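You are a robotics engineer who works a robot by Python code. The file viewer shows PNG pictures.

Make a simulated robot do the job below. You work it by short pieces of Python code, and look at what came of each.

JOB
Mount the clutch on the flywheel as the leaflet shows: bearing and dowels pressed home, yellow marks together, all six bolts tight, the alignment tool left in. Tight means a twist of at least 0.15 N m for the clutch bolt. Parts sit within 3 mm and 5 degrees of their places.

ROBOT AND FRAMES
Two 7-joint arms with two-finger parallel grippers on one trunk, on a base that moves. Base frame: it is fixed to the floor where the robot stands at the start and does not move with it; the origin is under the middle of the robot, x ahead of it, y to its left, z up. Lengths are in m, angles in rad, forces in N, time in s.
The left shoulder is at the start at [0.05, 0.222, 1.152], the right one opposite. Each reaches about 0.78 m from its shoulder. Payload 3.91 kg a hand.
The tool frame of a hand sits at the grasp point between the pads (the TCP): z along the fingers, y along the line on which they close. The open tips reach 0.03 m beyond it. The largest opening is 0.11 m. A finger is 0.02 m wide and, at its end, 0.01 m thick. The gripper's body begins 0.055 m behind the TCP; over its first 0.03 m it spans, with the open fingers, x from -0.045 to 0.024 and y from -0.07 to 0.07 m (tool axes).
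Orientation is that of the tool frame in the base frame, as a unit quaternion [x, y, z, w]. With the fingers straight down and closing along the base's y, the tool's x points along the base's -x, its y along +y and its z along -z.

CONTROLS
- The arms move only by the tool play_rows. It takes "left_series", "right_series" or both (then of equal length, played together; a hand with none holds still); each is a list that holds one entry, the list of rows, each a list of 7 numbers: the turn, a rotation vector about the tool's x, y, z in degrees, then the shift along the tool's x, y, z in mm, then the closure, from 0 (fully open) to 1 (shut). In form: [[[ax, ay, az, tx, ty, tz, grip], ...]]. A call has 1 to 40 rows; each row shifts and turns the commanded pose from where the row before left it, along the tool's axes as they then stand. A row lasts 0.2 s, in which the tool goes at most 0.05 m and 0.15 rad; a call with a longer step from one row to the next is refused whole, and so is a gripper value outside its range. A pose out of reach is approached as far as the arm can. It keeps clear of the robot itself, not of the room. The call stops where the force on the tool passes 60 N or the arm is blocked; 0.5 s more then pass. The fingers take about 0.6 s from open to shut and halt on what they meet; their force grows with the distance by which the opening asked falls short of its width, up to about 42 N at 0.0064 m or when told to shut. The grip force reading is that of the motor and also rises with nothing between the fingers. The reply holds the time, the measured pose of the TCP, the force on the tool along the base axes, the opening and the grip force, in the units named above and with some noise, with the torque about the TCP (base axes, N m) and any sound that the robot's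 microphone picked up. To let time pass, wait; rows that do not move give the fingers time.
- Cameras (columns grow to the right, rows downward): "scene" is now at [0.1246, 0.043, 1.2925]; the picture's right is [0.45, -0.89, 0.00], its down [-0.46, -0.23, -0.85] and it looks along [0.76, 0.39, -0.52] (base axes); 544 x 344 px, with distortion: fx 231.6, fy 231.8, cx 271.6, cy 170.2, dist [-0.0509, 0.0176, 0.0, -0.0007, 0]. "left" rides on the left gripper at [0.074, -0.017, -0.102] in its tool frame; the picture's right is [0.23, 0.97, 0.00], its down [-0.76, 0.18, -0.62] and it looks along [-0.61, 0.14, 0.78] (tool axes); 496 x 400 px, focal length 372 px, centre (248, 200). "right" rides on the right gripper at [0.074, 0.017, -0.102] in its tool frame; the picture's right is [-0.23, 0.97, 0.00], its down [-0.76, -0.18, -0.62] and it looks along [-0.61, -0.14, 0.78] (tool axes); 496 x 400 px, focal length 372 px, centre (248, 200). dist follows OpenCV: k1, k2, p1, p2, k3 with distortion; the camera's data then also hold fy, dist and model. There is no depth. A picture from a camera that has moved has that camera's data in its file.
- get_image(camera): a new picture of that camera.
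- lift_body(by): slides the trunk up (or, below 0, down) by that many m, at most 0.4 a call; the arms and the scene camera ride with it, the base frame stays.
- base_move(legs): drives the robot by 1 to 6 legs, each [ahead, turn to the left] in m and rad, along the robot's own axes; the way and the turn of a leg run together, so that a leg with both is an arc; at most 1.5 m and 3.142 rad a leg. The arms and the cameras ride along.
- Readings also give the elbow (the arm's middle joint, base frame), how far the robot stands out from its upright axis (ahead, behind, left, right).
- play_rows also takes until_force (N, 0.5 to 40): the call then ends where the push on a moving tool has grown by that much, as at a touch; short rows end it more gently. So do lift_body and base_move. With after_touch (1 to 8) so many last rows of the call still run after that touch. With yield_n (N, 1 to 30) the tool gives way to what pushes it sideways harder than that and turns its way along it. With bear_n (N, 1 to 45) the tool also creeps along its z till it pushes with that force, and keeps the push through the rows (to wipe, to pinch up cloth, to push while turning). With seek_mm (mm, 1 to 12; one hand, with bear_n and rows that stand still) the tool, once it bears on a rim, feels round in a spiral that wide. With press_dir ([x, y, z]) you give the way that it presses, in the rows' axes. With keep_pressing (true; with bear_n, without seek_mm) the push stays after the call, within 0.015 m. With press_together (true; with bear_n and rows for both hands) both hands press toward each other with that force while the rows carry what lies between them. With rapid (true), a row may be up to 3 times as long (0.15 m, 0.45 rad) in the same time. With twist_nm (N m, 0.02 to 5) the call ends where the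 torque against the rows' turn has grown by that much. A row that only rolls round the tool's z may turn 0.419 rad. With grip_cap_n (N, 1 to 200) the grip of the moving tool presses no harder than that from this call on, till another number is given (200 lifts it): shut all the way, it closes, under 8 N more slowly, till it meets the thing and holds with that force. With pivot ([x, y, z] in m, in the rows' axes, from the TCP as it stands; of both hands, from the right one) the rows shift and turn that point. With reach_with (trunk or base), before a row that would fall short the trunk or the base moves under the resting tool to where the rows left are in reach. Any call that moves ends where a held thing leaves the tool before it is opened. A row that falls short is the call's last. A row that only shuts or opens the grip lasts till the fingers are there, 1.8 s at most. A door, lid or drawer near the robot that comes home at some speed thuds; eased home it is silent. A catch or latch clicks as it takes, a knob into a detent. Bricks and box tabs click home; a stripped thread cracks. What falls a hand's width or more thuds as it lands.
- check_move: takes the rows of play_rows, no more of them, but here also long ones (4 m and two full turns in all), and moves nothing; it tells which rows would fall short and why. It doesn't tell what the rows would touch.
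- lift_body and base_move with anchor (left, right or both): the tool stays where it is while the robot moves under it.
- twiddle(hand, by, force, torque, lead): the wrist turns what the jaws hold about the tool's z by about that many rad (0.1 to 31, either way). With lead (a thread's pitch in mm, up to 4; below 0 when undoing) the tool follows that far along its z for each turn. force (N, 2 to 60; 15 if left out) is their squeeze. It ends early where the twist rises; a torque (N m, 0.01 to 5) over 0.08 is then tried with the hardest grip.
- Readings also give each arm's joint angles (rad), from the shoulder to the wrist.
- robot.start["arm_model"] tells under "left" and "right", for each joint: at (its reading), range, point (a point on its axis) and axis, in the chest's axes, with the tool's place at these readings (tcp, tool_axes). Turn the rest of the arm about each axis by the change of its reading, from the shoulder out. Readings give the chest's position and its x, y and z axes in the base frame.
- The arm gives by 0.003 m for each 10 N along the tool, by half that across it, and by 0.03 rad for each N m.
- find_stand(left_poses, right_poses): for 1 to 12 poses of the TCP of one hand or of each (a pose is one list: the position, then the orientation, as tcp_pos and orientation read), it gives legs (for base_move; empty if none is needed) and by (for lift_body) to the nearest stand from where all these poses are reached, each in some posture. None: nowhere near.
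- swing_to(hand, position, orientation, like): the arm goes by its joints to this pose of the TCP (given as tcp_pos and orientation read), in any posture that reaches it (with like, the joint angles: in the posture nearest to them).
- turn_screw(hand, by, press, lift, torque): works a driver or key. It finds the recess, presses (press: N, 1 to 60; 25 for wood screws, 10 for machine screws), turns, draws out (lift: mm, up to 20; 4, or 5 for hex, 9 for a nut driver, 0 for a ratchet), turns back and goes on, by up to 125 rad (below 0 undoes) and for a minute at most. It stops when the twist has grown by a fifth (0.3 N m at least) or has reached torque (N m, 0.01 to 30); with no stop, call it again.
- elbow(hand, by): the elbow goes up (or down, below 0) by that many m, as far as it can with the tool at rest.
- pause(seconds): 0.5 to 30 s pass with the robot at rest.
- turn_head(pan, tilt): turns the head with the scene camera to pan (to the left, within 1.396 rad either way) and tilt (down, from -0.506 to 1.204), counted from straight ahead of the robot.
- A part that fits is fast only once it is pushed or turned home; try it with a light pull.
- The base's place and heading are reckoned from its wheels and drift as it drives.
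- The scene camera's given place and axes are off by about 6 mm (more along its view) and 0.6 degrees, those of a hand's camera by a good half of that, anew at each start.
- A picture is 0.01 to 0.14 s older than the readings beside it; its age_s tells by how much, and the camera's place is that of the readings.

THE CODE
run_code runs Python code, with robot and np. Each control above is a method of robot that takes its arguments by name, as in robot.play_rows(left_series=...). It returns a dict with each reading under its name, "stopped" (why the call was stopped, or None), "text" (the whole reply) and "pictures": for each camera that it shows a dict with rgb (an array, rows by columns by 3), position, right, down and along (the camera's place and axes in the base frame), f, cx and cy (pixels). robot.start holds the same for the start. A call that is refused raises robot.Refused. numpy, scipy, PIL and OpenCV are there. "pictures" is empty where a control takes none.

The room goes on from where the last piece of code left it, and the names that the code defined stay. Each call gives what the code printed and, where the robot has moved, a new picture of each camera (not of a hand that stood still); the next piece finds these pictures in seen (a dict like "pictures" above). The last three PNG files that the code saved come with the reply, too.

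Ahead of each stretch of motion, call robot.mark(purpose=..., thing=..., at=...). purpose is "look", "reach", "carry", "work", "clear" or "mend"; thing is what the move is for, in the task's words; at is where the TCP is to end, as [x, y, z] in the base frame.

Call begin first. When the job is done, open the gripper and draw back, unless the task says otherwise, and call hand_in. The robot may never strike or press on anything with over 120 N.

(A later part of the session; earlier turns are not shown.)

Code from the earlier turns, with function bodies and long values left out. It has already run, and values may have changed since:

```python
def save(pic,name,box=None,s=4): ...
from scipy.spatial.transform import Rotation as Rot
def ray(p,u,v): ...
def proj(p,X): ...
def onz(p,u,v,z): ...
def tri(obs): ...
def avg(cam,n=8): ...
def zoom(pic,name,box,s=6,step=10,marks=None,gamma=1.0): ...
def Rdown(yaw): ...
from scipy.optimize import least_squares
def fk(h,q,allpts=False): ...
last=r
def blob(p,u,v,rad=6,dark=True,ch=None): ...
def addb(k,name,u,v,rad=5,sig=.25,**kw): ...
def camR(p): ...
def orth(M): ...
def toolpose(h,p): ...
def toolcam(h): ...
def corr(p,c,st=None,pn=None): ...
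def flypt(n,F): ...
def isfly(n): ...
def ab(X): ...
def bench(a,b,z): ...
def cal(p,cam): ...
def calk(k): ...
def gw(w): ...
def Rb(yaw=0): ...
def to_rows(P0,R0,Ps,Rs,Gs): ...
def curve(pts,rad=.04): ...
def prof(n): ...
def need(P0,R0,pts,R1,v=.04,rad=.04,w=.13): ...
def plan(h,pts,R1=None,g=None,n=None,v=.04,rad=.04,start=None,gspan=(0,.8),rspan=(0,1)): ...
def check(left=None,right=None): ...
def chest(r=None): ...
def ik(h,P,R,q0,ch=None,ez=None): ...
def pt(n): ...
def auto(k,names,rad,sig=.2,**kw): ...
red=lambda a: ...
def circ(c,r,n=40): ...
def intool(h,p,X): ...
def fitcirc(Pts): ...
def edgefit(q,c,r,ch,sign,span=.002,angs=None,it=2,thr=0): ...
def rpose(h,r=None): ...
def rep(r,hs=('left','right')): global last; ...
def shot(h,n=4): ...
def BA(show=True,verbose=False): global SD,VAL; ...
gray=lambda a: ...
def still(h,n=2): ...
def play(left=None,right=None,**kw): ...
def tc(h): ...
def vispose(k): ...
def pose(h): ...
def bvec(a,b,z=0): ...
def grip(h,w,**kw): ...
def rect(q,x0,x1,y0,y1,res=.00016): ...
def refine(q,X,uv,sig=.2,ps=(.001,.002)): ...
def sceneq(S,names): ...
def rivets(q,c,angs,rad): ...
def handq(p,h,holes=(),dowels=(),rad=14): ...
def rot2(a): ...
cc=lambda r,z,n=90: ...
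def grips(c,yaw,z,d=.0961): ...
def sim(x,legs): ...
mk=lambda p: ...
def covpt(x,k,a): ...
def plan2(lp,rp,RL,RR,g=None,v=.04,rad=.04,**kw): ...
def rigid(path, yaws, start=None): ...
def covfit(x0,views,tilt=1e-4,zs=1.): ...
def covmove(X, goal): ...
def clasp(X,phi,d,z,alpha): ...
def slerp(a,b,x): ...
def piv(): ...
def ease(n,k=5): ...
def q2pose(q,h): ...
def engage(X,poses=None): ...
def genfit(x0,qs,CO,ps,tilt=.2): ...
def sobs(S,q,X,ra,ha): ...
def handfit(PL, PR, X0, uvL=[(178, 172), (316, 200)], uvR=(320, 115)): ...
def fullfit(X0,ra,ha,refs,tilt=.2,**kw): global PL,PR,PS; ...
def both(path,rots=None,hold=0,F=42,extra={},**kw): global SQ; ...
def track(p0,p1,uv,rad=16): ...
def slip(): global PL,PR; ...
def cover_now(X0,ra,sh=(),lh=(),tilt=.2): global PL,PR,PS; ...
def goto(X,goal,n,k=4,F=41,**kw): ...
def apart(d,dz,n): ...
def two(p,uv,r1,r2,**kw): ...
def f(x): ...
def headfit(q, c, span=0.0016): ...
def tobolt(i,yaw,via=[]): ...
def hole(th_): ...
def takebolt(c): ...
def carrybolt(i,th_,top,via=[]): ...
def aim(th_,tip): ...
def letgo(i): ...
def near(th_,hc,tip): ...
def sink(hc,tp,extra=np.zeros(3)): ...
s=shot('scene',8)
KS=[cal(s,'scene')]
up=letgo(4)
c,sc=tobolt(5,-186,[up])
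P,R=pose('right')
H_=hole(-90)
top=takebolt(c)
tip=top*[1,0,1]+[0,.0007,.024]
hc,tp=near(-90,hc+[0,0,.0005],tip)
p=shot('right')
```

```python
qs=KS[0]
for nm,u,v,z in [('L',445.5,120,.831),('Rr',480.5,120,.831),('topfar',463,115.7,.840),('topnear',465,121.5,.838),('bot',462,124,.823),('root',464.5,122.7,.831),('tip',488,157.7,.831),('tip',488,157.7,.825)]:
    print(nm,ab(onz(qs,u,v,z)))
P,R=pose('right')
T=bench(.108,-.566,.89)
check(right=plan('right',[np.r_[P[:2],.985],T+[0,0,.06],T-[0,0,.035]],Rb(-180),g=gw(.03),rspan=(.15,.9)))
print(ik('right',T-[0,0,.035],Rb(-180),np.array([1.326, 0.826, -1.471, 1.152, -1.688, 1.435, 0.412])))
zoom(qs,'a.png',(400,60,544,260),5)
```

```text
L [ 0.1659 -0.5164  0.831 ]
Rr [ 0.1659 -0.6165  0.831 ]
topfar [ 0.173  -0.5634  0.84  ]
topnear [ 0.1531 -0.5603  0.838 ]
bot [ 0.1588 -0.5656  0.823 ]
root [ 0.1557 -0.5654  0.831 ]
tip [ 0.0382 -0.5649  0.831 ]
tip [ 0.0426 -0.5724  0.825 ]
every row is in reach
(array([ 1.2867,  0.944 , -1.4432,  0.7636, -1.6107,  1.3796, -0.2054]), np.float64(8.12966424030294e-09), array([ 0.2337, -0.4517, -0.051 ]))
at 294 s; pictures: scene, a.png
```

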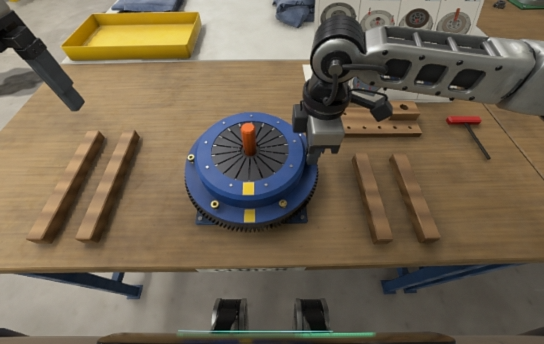

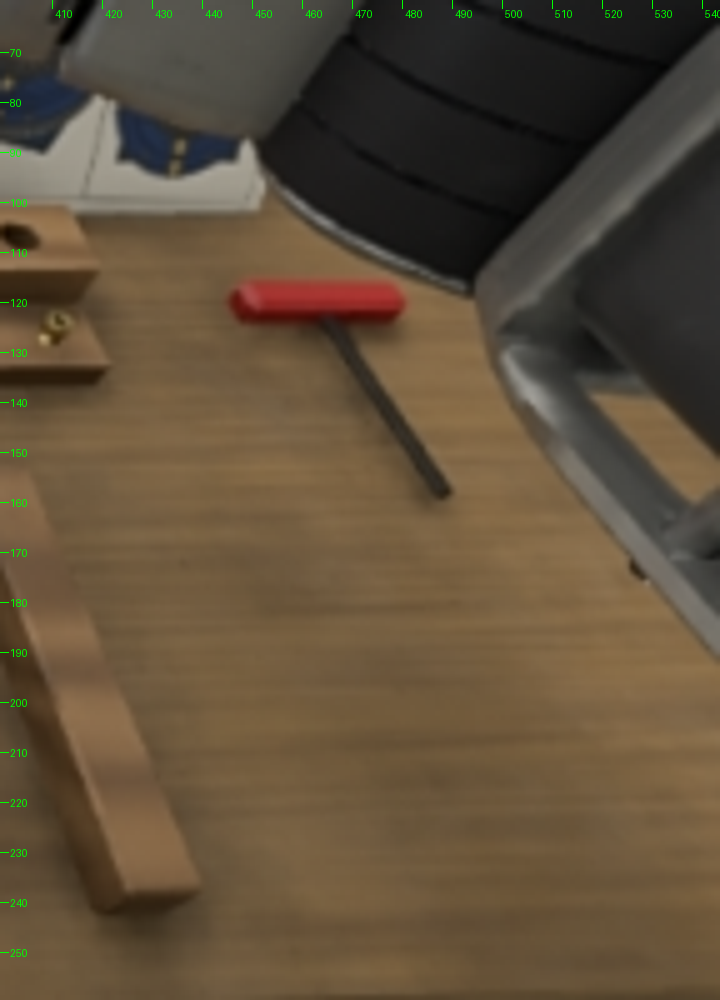

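```python
up=letgo(5)
T=bench(.117,-.5655,.895)
robot.mark(purpose='reach',thing='hex key',at=list(bench(.117,-.5655,.854)))
play(right=plan('right',[up-[0,0,.01],T+[0,0,.06],T],Rb(-180),g=gw(.03),rspan=(.15,.9),rad=.05))
p=shot('right');q=cal(p,'right');KR=[q]
zoom(p,'a.png',(0,0,496,300),2,step=20,marks=proj(q,[bench(.166,-.566,.831),bench(.038,-.565,.831),bench(.166,-.5164,.831),bench(.166,-.6165,.831)]))
```

```text
clock: 294.4 | right_mean force: [0.08, 0.27, 0.14] | right joints allow a turn about the tool's z of: [0.0, -5.934]
   right ab [-0.0016 -0.1198  0.9185] cam-d [-0.3 -0.2  0.2] z [0.    0.004] [0.    0.003] yaw 89.9 F [-0.1, 0.0, 0.8] T [0.01, 0.01, -0.06] w 0.0257 g 0.0 q [1.412, 0.534, -1.534, 1.901, -1.716, 1.569, 2.916]
   meas-cmd [-1.  -0.   0.8] [-0.1  0.8 -0.7]
left at [-0.0008 -0.1189  0.898 ] 0.08689764142036438
clock: 298.7 | right joints allow a turn about the tool's z of: [3.142, -2.793]
   right ab [ 0.12   -0.5663  0.8948] cam-d [0.4 0.  1. ] z [ 0.001 -0.004] [ 0.002 -0.004] yaw -179.9 F [0.0, 0.4, -0.2] T [-0.01, 0.01, -0.01] w 0.0283 g 0.1 q [1.377, 0.909, -1.44, 0.712, -1.635, 1.466, -0.22]
   meas-cmd [ 3.  -0.8 -0.2] [-3.9 -1.1  2. ]
at 299 s; pictures: scene, right, c.png, a.png
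```

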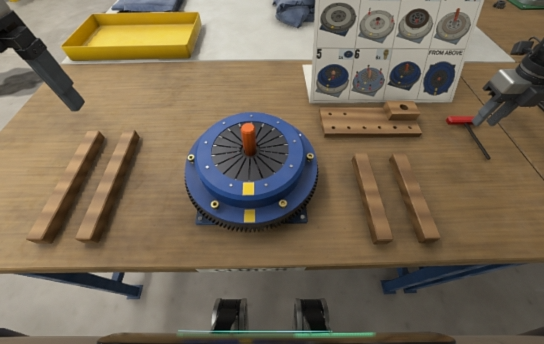

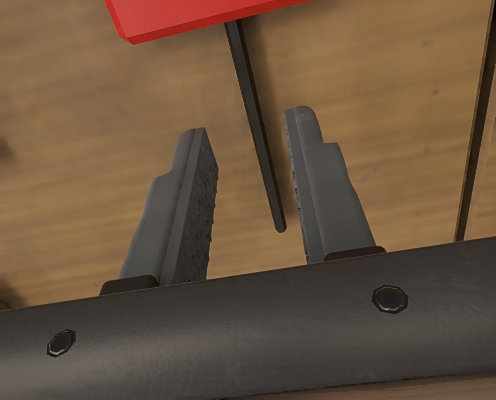

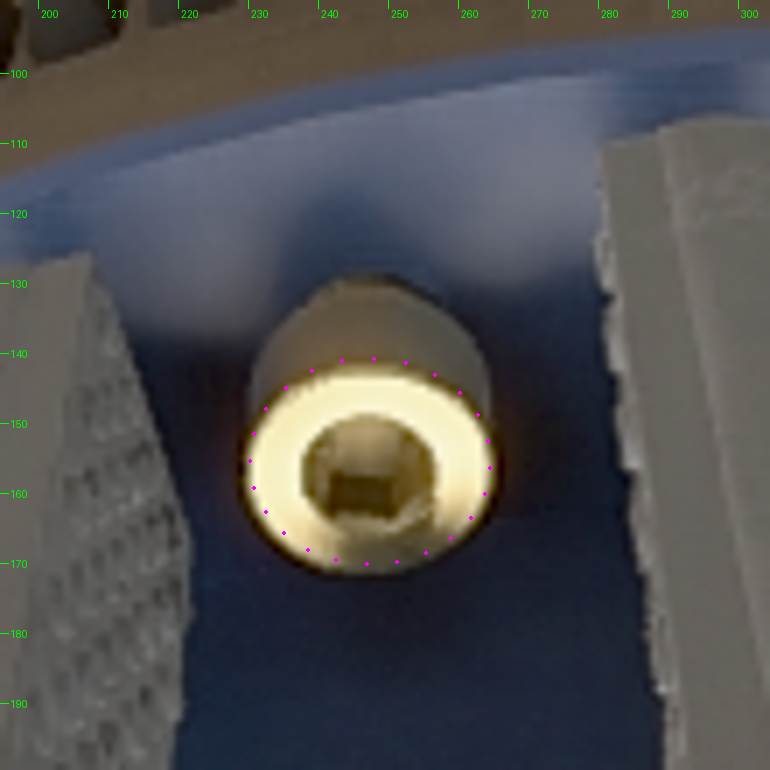

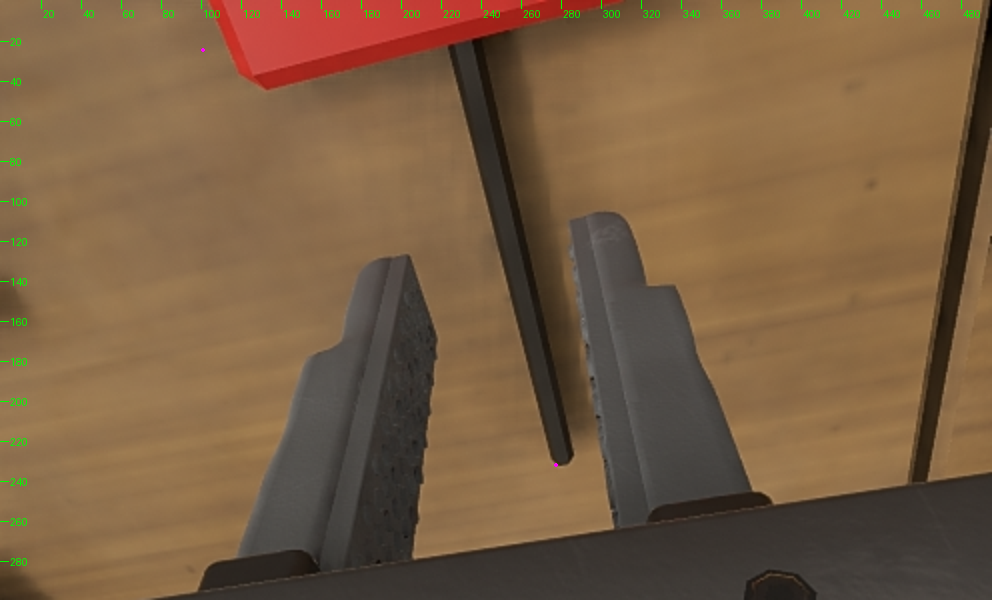

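```python
zoom(p,'a.png',(90,0,320,80),5,gamma=.6);zoom(p,'b.png',(255,190,305,245),14,step=5,gamma=.5)
X,e=tri([(q,281,228.5),(qs,488,157.7)]);print('tip',ab(X),e)
for z in (.829,.831,.833): print(z,ab(onz(q,232,22,z)),ab(onz(q,281,228.5,z)))
X,e=tri([(q,126,38),(qs,452,121.3)]);print('top near corner',ab(X),e)
for z in (.838,.84,.842):print(z,ab(onz(q,126,38,z)),ab(onz(q,280,0,z)))
```

```text
tip [ 0.0392 -0.5672  0.8296] [0.39, 0.39]
0.829 [ 0.1547 -0.5674  0.829 ] [ 0.0383 -0.5674  0.829 ]
0.831 [ 0.1551 -0.5676  0.831 ] [ 0.0401 -0.5676  0.831 ]
0.833 [ 0.1555 -0.5677  0.833 ] [ 0.042  -0.5677  0.833 ]
top near corner [ 0.1583 -0.5266  0.8352] [1.87, 1.87]
0.838 [ 0.1603 -0.5264  0.838 ] [ 0.1599 -0.5873  0.838 ]
0.84 [ 0.1607 -0.5271  0.84  ] [ 0.1603 -0.5872  0.84  ]
0.842 [ 0.1611 -0.5279  0.842 ] [ 0.1607 -0.5871  0.842 ]
at 299 s; pictures: a.png, b.png
```

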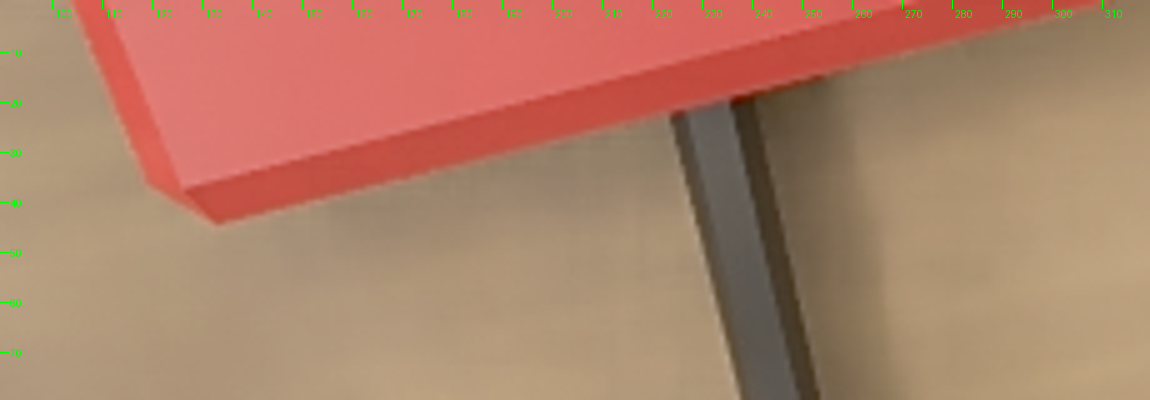

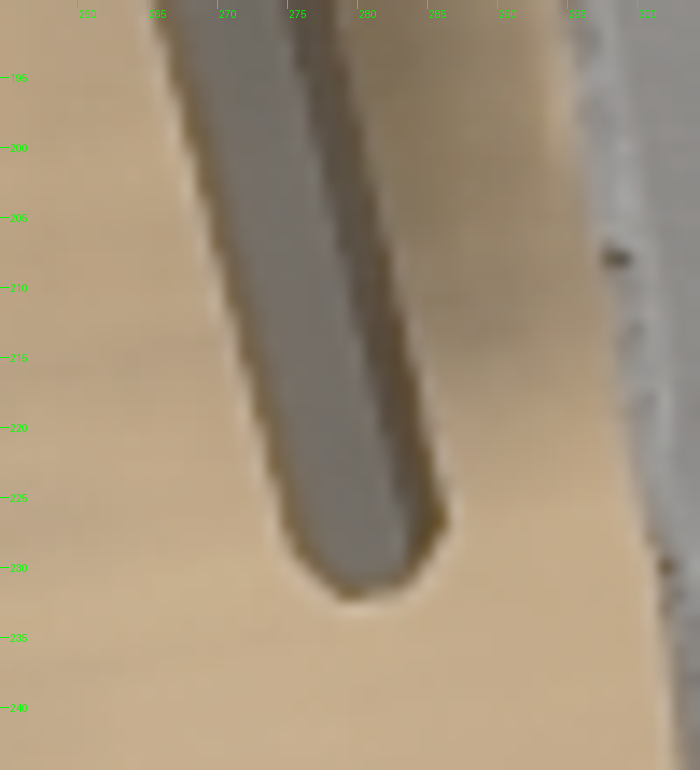

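```python
T=bench(.119,-.5675,.854)
play(right=plan('right',[T],Rb(-180),v=.012))
p=shot('right');q=cal(p,'right');KR.append(q);save(p,'a.png',s=2)
P,R=pose('right')
assert P[2]<.8565 and abs(last['right_ft_force'][2])<4
grip('right',0);KPOSE=pose('right')
p=shot('right');q=cal(p,'right');KR.append(q);save(p,'b.png',s=2)
```

```text
clock: 300.2 | right joints allow a turn about the tool's z of: [3.142, -2.618]
   right ab [ 0.118  -0.5674  0.8542] cam-d [-0.4 -0.7  0.2] z [ 0.002 -0.003] [ 0.001 -0.003] yaw -179.9 F [-0.1, -0.4, -0.1] T [0.02, 0.01, -0.04] w 0.0283 g 0.0 q [1.295, 0.876, -1.436, 0.651, -1.618, 1.382, -0.251]
   meas-cmd [ 2.  -0.8  0. ] [-7.1 -2.9  4. ]
clock: 300.8 | right_mean force: [-0.31, -0.27, 0.2] | right joints allow a turn about the tool's z of: [3.142, -2.618]
   right ab [ 0.118  -0.5675  0.854 ] cam-d [-0.4 -0.7  0.2] z [ 0.001 -0.003] [ 0.001 -0.003] yaw -179.9 F [0.5, -0.1, -0.2] T [0.0, -0.02, 0.01] w 0.0054 g 42.0 q [1.295, 0.876, -1.436, 0.651, -1.618, 1.382, -0.253]
   meas-cmd [ 2.  -0.9 -0.2] [-7.4 -1.8  4. ]
at 301 s; pictures: scene, right, a.png, b.png
```

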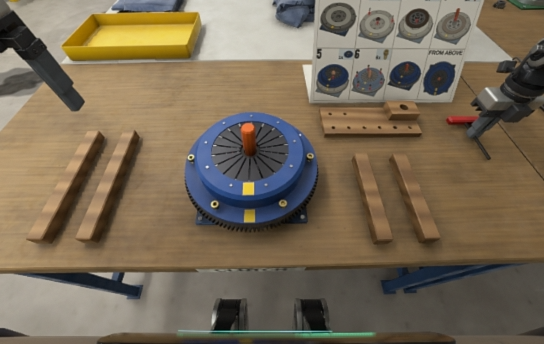

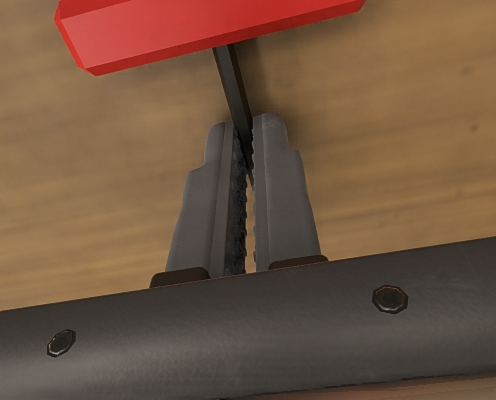

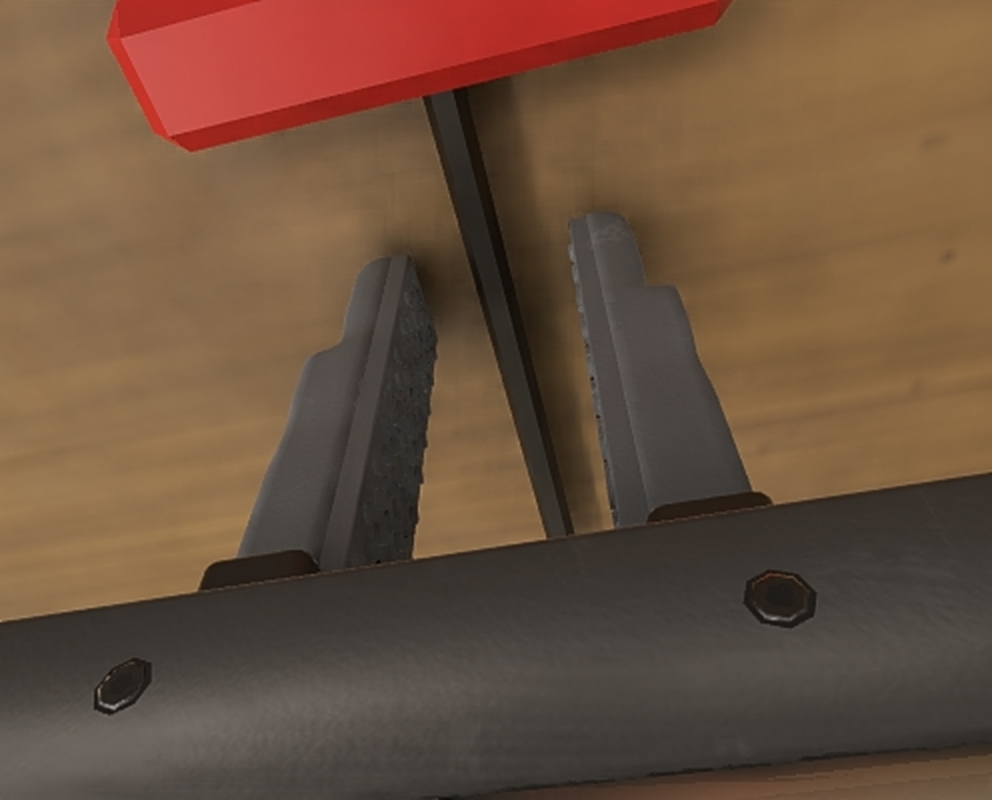

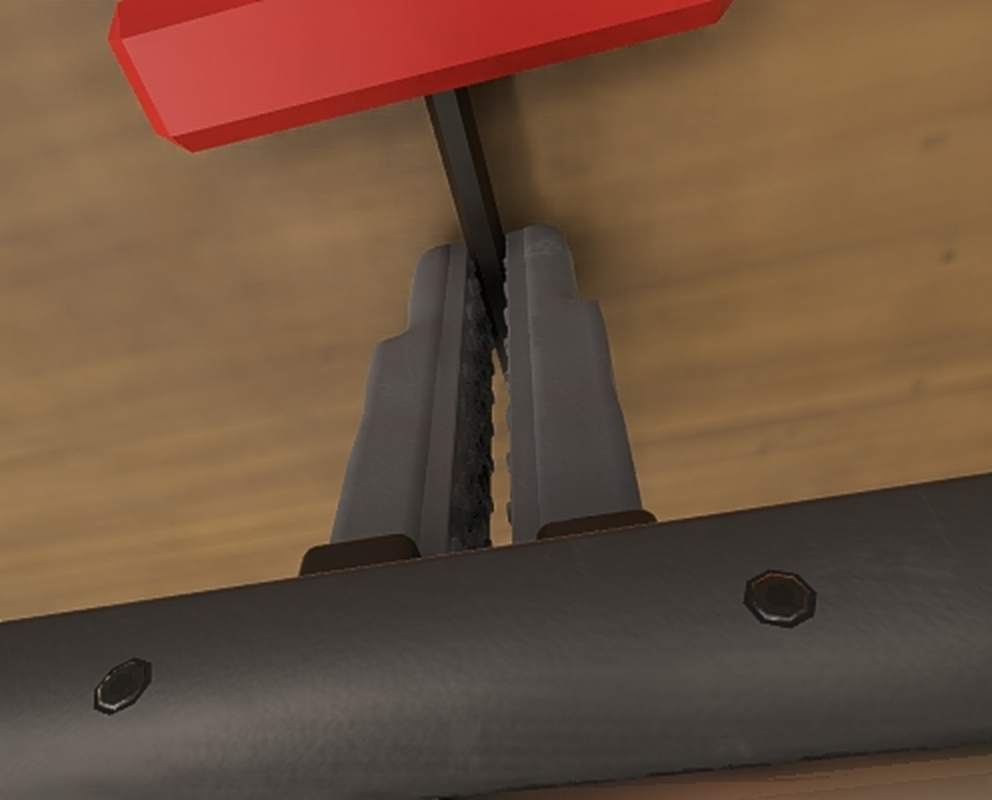

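```python
zoom(KR[1],'a.png',(45,0,125,85),10,step=5);zoom(KR[1],'b.png',(320,0,380,40),12,step=5)
X,e=tri([(KR[0],126.0,37.1),(KR[1],83.2,67.8)]);print(ab(X),e)
X,e=tri([(KR[0],132.9,44.4),(KR[1],95.3,75.6)]);print(ab(X),e)
for z in(.837,.839,.841):print([ab(onz(KR[1],u,v,z)) for u,v in[(83.2,67.8),(60.7,18.7),(360,0)]])
s2=np.sqrt(.5)
def Rxz(x,z):
    x=bvec(*x);z=bvec(*z);z=z/np.linalg.norm(z);x=x-z*(x@z);x/=np.linalg.norm(x);return Rot.from_matrix(np.c_[x,np.cross(z,x),z])
RRh=Rxz((0,s2,s2),(0,s2,-s2));RLh=Rxz((-1,0,0),(0,-s2,-s2))
HC=bench(-.02,-.07,1.07);kin=np.array([.049,0,.024])
PRh=HC-RRh.apply(kin);PLh=HC-RLh.apply([0,0,.075]);print(ab(PRh),ab(PLh),ab(HC+RLh.apply([0,0,.128])))
print(ik('right',PRh,RRh,np.array([1.4,.5,-1.5,1.8,-1.7,1.5,-.5])));print(ik('left',HC,RLh,np.array(last['left_joint angles'])))
P,R=pose('right')
pl=plan2([PLh],[bench(.10,-.555,.97),PRh+bvec(0,-.1,0),PRh],RLh,RRh,g=None,v=.04,rad=.06)
print(len(pl['left']));check(**pl)
```

```text
[ 0.1613 -0.5272  0.8401] [0.3, 0.3]
[ 0.1567 -0.5264  0.8334] [0.21, 0.21]
[array([ 0.1608, -0.5256,  0.837 ]), array([ 0.1748, -0.5262,  0.837 ]), array([ 0.1607, -0.6083,  0.837 ])]
[array([ 0.1613, -0.5266,  0.839 ]), array([ 0.175 , -0.5272,  0.839 ]), array([ 0.1612, -0.6078,  0.839 ])]
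[array([ 0.1618, -0.5276,  0.841 ]), array([ 0.1752, -0.5282,  0.841 ]), array([ 0.1617, -0.6074,  0.841 ])]
[-0.02   -0.1216  1.0523] [-0.02  -0.017  1.123] [-0.02   -0.1605  0.9795]
(array([ 1.4023,  0.9818, -1.2465,  2.1005, -1.1772,  1.0833, -0.5419]), np.float64(2.5734844089265383e-08), array([ 0.2296, -0.4592, -0.0241]))
(array([ 1.3545,  0.5698, -1.141 ,  2.0276,  1.648 , -1.1506,  1.4271]), np.float64(3.2825041686265195e-08), array([ 0.3061,  0.3675, -0.0477]))
19
every row is in reach
at 301 s; pictures: scene, a.png, b.png
```

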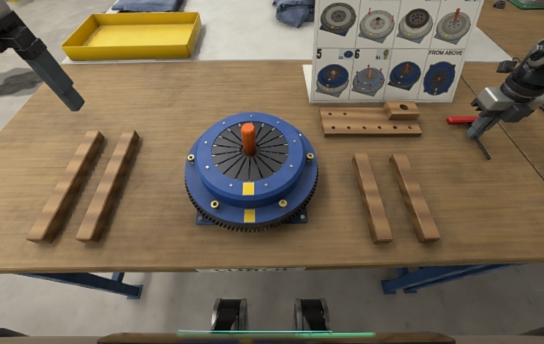

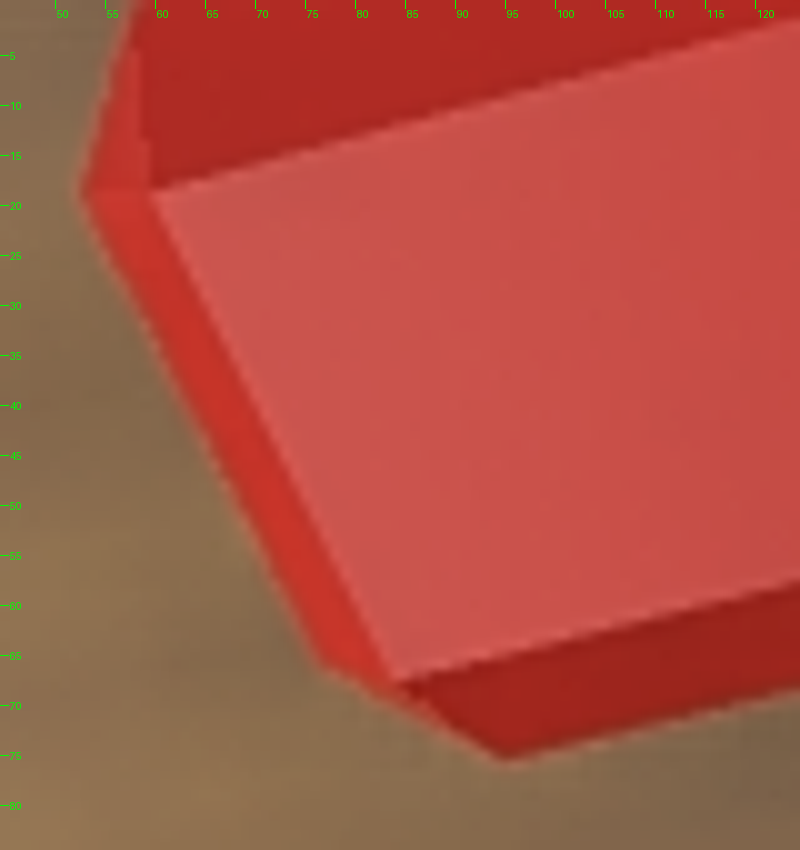

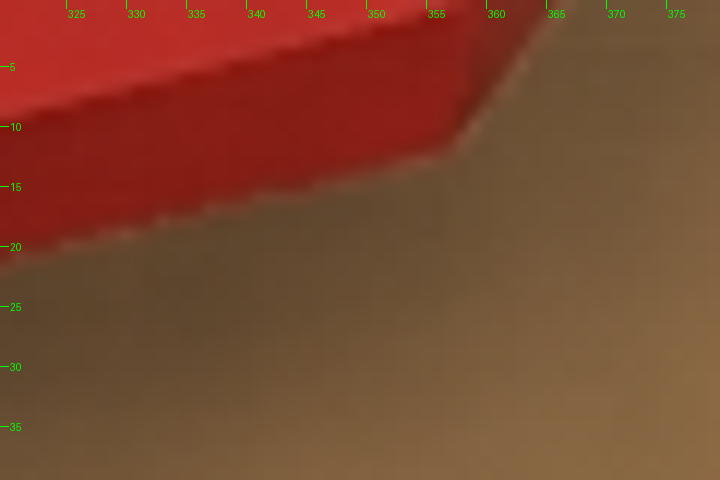

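```python
kin=np.array([.050,0,.0235]);PRh=HC-RRh.apply(kin);PLh=HC-RLh.apply([0,0,.07])
robot.mark(purpose='carry',thing='hex key (hand-over to the left hand)',at=list(PRh))
pl=dict(left=plan('left',[PLh+bvec(0,.05,.02),PLh],RLh,g=gw(.042),n=24,rad=.06),right=plan('right',[bench(.112,-.563,.97),PRh+bvec(0,-.1,0),PRh],RRh,n=24,rad=.05,rspan=(.1,.97)))
check(**pl);play(**pl)
pr=shot('right');pL=shot('left');s=shot('scene');save(pr,'a.png',s=2);save(pL,'b.png',s=2);zoom(s,'c.png',(180,0,400,150),5)
```

```text
every row is in reach
clock: 306.1 | left joints allow a turn about the tool's z of: [4.363, -1.745] | right joints allow a turn about the tool's z of: [3.665, -2.443]
   left ab [-0.0209 -0.0203  1.1183] cam-d [ 0.4 -0.2 -0.3] z [ 0.182 -0.684] [ 0.182 -0.684] yaw 0.0 F [-0.3, 0.6, 0.2] T [0.03, -0.04, -0.01] w 0.043 g 0.0 q [1.475, 0.726, -1.1, 2.042, 1.873, -1.197, 1.344]
   right ab [-0.0193 -0.1215  1.0527] cam-d [ 0.3  0.1 -0.2] z [-0.182  0.688] [-0.183  0.688] yaw -85.0 F [-0.1, 0.1, -0.4] T [0.01, -0.02, 0.0] w 0.0054 g 42.0 q [1.393, 0.972, -1.239, 2.093, -1.183, 1.08, -0.541]
   meas-cmd [-0.3  0.4 -1.3] [-1.5  1.6  1. ]
   meas-cmd [ 0.9  0.6 -2.1] [-1.6 -0.3  1.6]
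at 306 s; pictures: scene, right, left, a.png, b.png, c.png
```

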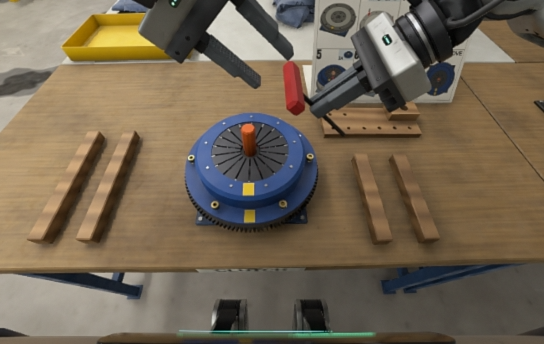

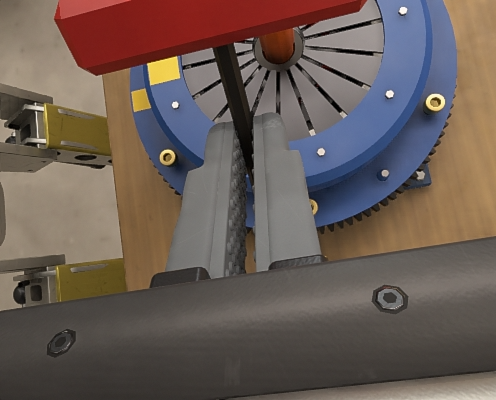

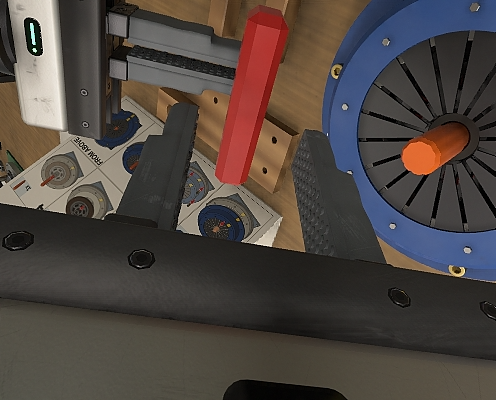

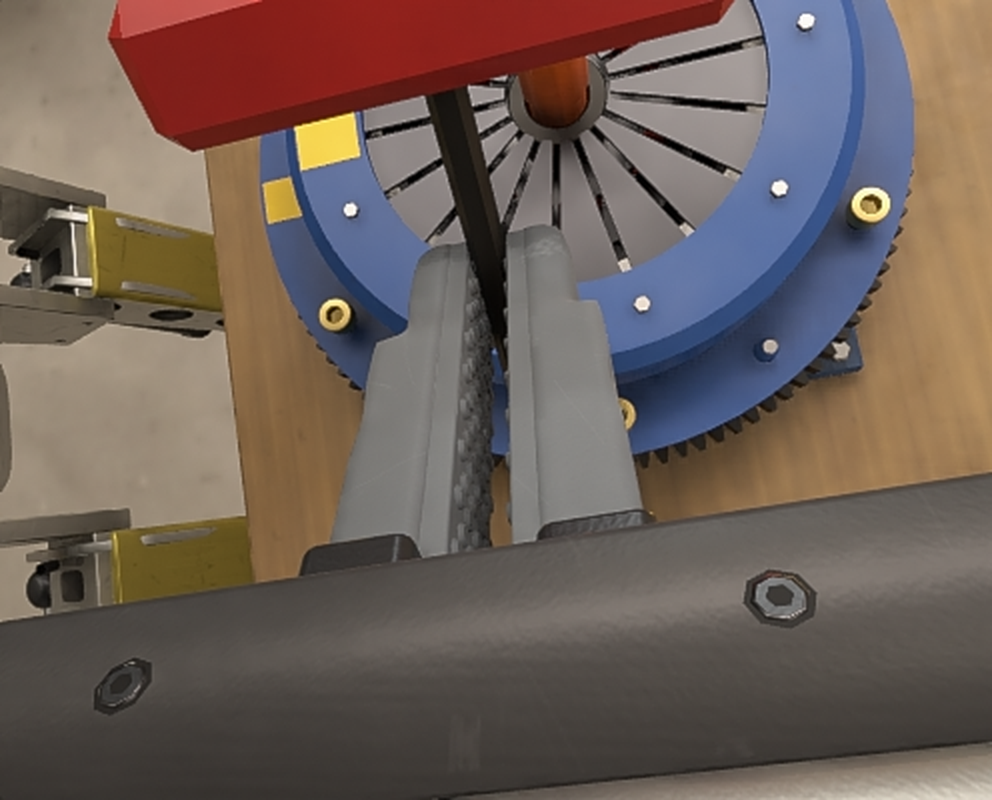

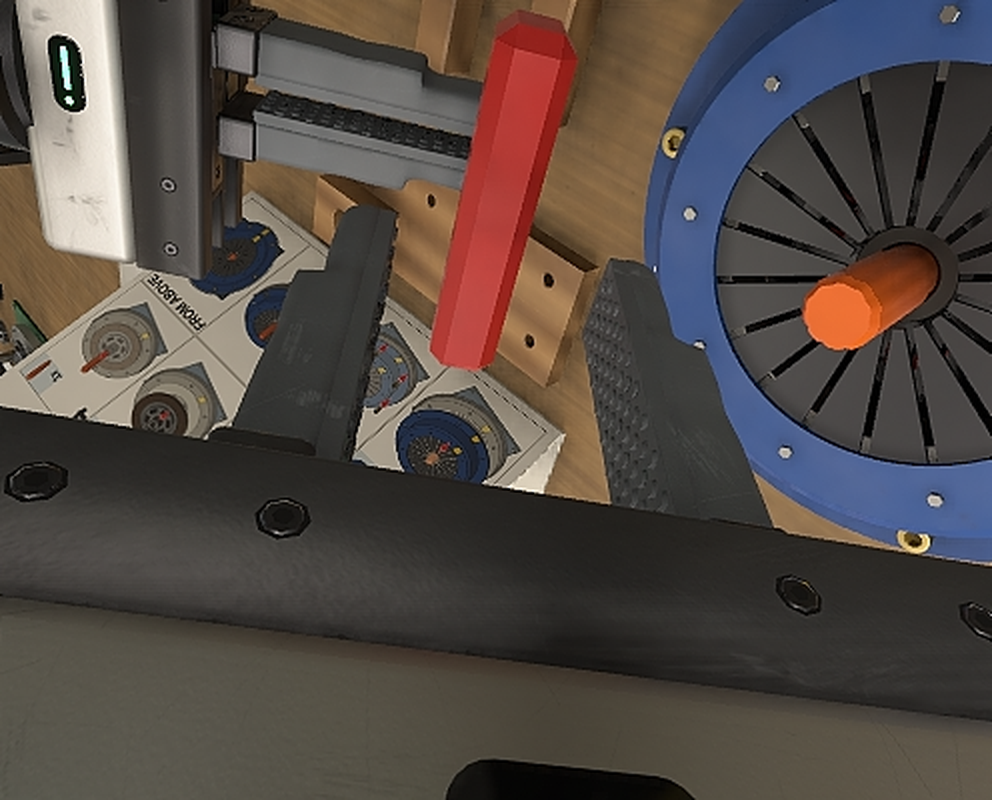

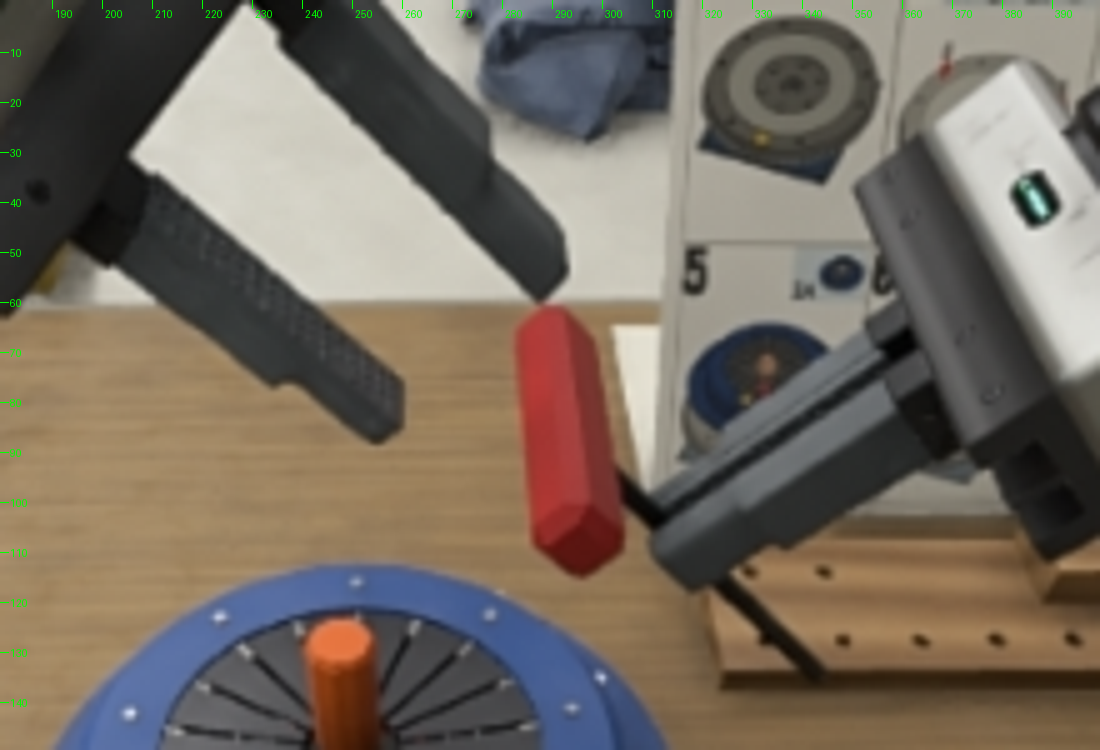

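```python
KV=np.array([[u,w,s_] for u in(-.0405,.0405) for s_,w in[(.0068,.0095),(-.0068,.0095),(.0068,-.0095),(-.0068,-.0095),(.0115,.004),(-.0115,.004),(.0115,-.004),(-.0115,-.004)]])
Pr,Rr=pose('right');Pl,Rl=pose('left');Kc=Pr+Rr.apply(kin);Rk=Rr*(RRh.inv()*RLh)
print('in left',Rl.inv().apply(Kc-Pl),np.degrees((Rl.inv()*Rk).as_rotvec()))
qL=cal(pL,'left');qs=cal(s,'scene');qr=cal(pr,'right')
zoom(pL,'a.png',(230,0,305,50),12,step=5,marks=proj(qL,Kc+Rk.apply(KV)));zoom(pL,'b.png',(200,145,275,195),12,step=5,marks=proj(qL,Kc+Rk.apply(KV)))
zoom(s,'c.png',(270,50,360,145),10,marks=proj(qs,Kc+Rk.apply(np.r_[KV,[[0,0,.129],[0,0,.03]]])))
```

```text
in left [-0.0018 -0.0019  0.0678] [-0.4013  0.0217  0.1649]
at 306 s; pictures: a.png, b.png, c.png
```

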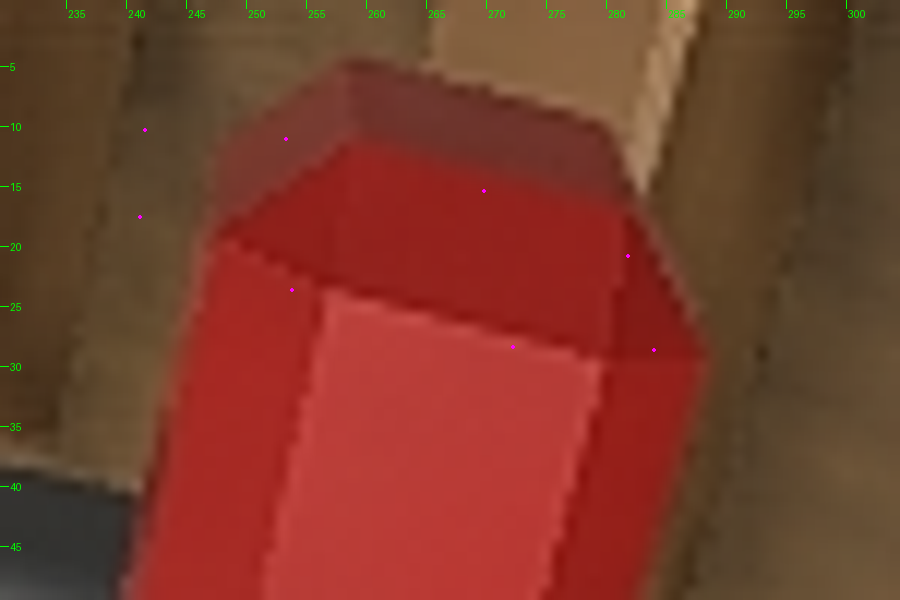

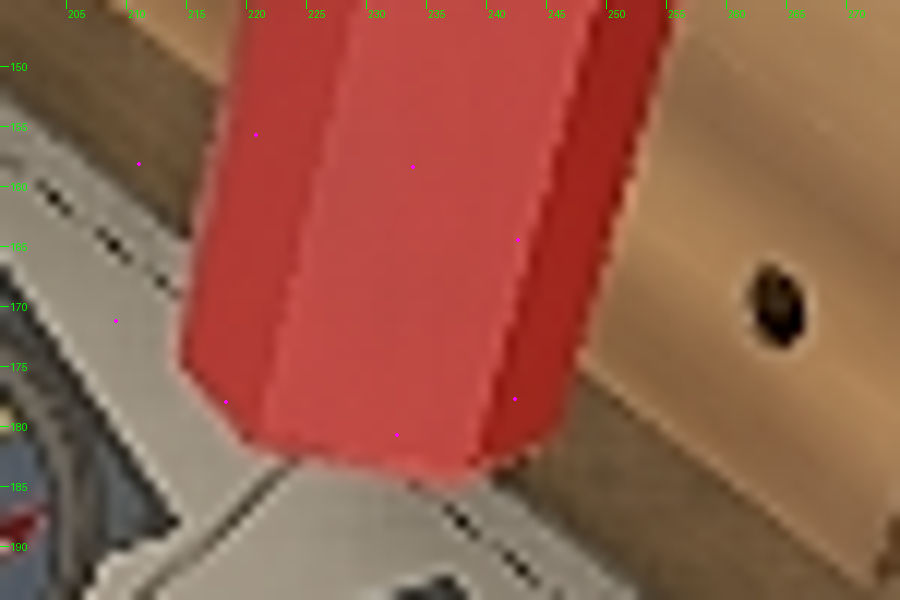

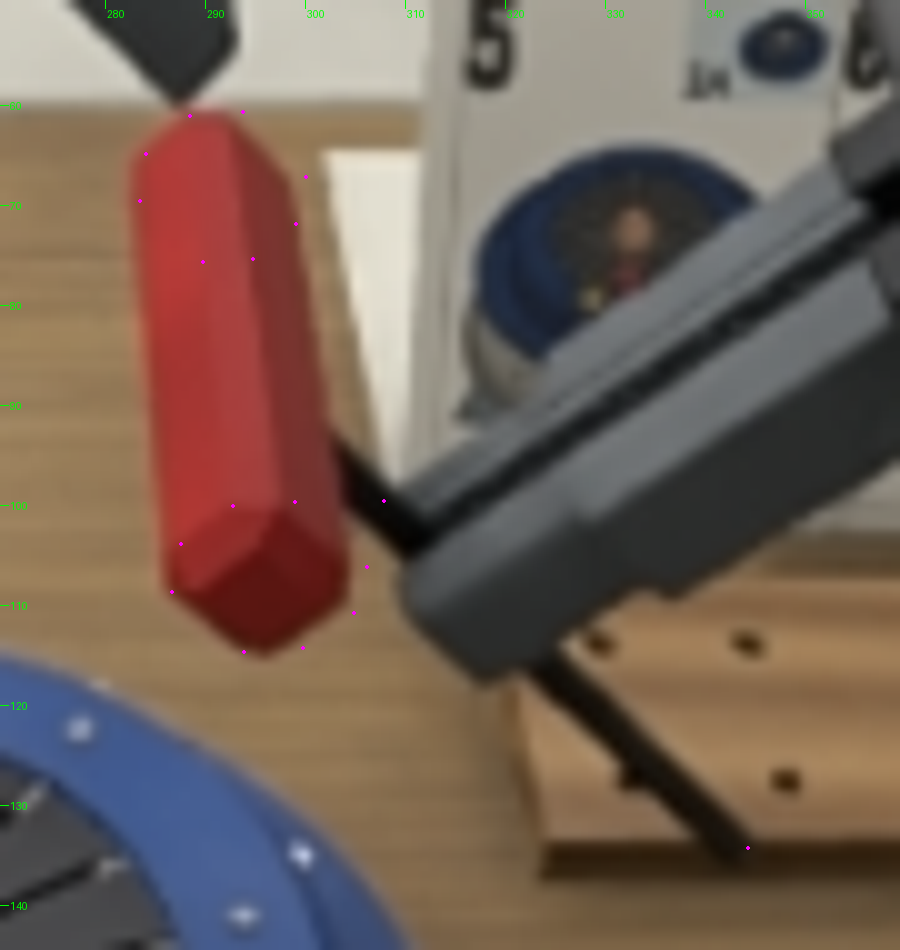

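```python
KV=np.array([[u,w,s_] for u in(-.041,.041) for s_,w in[(.007,.009),(-.007,.009),(.007,-.009),(-.007,-.009),(.011,.005),(-.011,.005),(.011,-.005),(-.011,-.005)]]+[[u,w,s_] for u in(-.045,.045) for w in(-.005,.005) for s_ in(-.007,.007)])
M=np.array([[.041,-.005,-.011],[.041,.005,-.011],[.041,-.009,-.007],[.041,.009,-.007],[.045,-.005,-.007],[.045,.005,-.007],[.045,-.005,.007],[.045,.005,.007],[-.041,-.005,-.011],[-.041,.005,-.011],[-.041,-.009,-.007],[-.041,.009,-.007]])
U=np.array([(256.7,23.5),(279.5,29.3),(246.8,19),(288.4,29.3),(258,10.7),(281.5,16.7),(258,4.2),(279.7,9.5),(220.6,181),(238.5,184.7),(214.2,174.8),(246,180.8)])
tl=tc('left')
s_=least_squares(lambda x:(proj(tl,x+M)-U).ravel(),[0,0,.068]);print(s_.x,s_.fun.round(1))
s_=least_squares(lambda x:(proj(tl,x[:3]+Rot.from_rotvec(x[3:]).apply(M))-U).ravel(),[0,0,.068,0,0,0]);print(s_.x,s_.fun.round(1))
tr=tc('right');Rrk=RRh.inv()*RLh
M2=np.array([[.041,-.009,.007],[.041,-.009,-.007],[.041,-.005,.011],[.045,-.005,-.007],[.045,-.005,.007],[-.041,-.005,.011]]);U2=np.array([(83.2,67.8),(59.4,18.3),(95.3,75.6),(52,18.3),(76,66),(357.3,11.8)])+[.4,0]
s_=least_squares(lambda x:(proj(tr,x+Rrk.apply(M2))-U2).ravel(),kin);print(s_.x,s_.fun.round(1))
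```

```text
[-0.0017  0.0002  0.0657] [-0.   0.1  0.4  0.2  0.4 -0.2 -0.2 -0.1  0.8  0.3  0.4  0.3 -0.1 -0.4 -0.2 -0.  -0.3 -0.3 -0.3 -0.7 -0.6  0.3 -0.8  0.3]
[-0.0017  0.0004  0.0657 -0.0143 -0.0009 -0.0051] [-0.4  0.   0.1  0.   0.1 -0.2 -0.4 -0.2  0.5  0.3  0.1  0.2  0.  -0.3 -0.  -0.   0.2 -0.2  0.1 -0.5 -0.   0.4 -0.2  0.5]
[ 0.05   -0.0002  0.0255] [ 0.6 -0.2 -0.4  0.2 -0.9 -0.   0.1  0.2  0.6  0.   0.  -0.3]
at 306 s; pictures: none, as the robot has not moved
```

```python
kin=np.array([.05,-.0002,.0255])
Pl,Rl=pose('left');T=Pl+Rl.apply([-.0017,.0002,.0627])
robot.mark(purpose='reach',thing='hex key handle',at=list(T))
play(left=plan('left',[T],None,v=.016))
pL=shot('left');Pl2,Rl2=pose('left');k0=Rl2.inv().apply(Pl+Rl.apply([-.0017,.0002,.0657])-Pl2);print(k0)
zoom(pL,'a.png',(215,30,325,130),9,step=5,marks=proj(tl,k0+KV));pr=shot('right');save(pr,'b.png',s=2)
```

```text
clock: 307.8 | left joints allow a turn about the tool's z of: [4.363, -1.571]
   left ab [-0.0189 -0.0652  1.0754] cam-d [ 0.2 -0.1 -0.4] z [ 0.182 -0.684] [ 0.182 -0.685] yaw 0.0 F [-0.1, -0.6, 0.6] T [-0.01, 0.03, 0.03] w 0.043 g 0.1 q [1.415, 0.606, -1.197, 2.026, 1.703, -1.105, 1.405]
   meas-cmd [ 0.  -0.3  0.2] [-1.8  1.1  0.9]
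[0.0004 0.0016 0.0035]
at 308 s; pictures: scene, left, a.png, b.png
```

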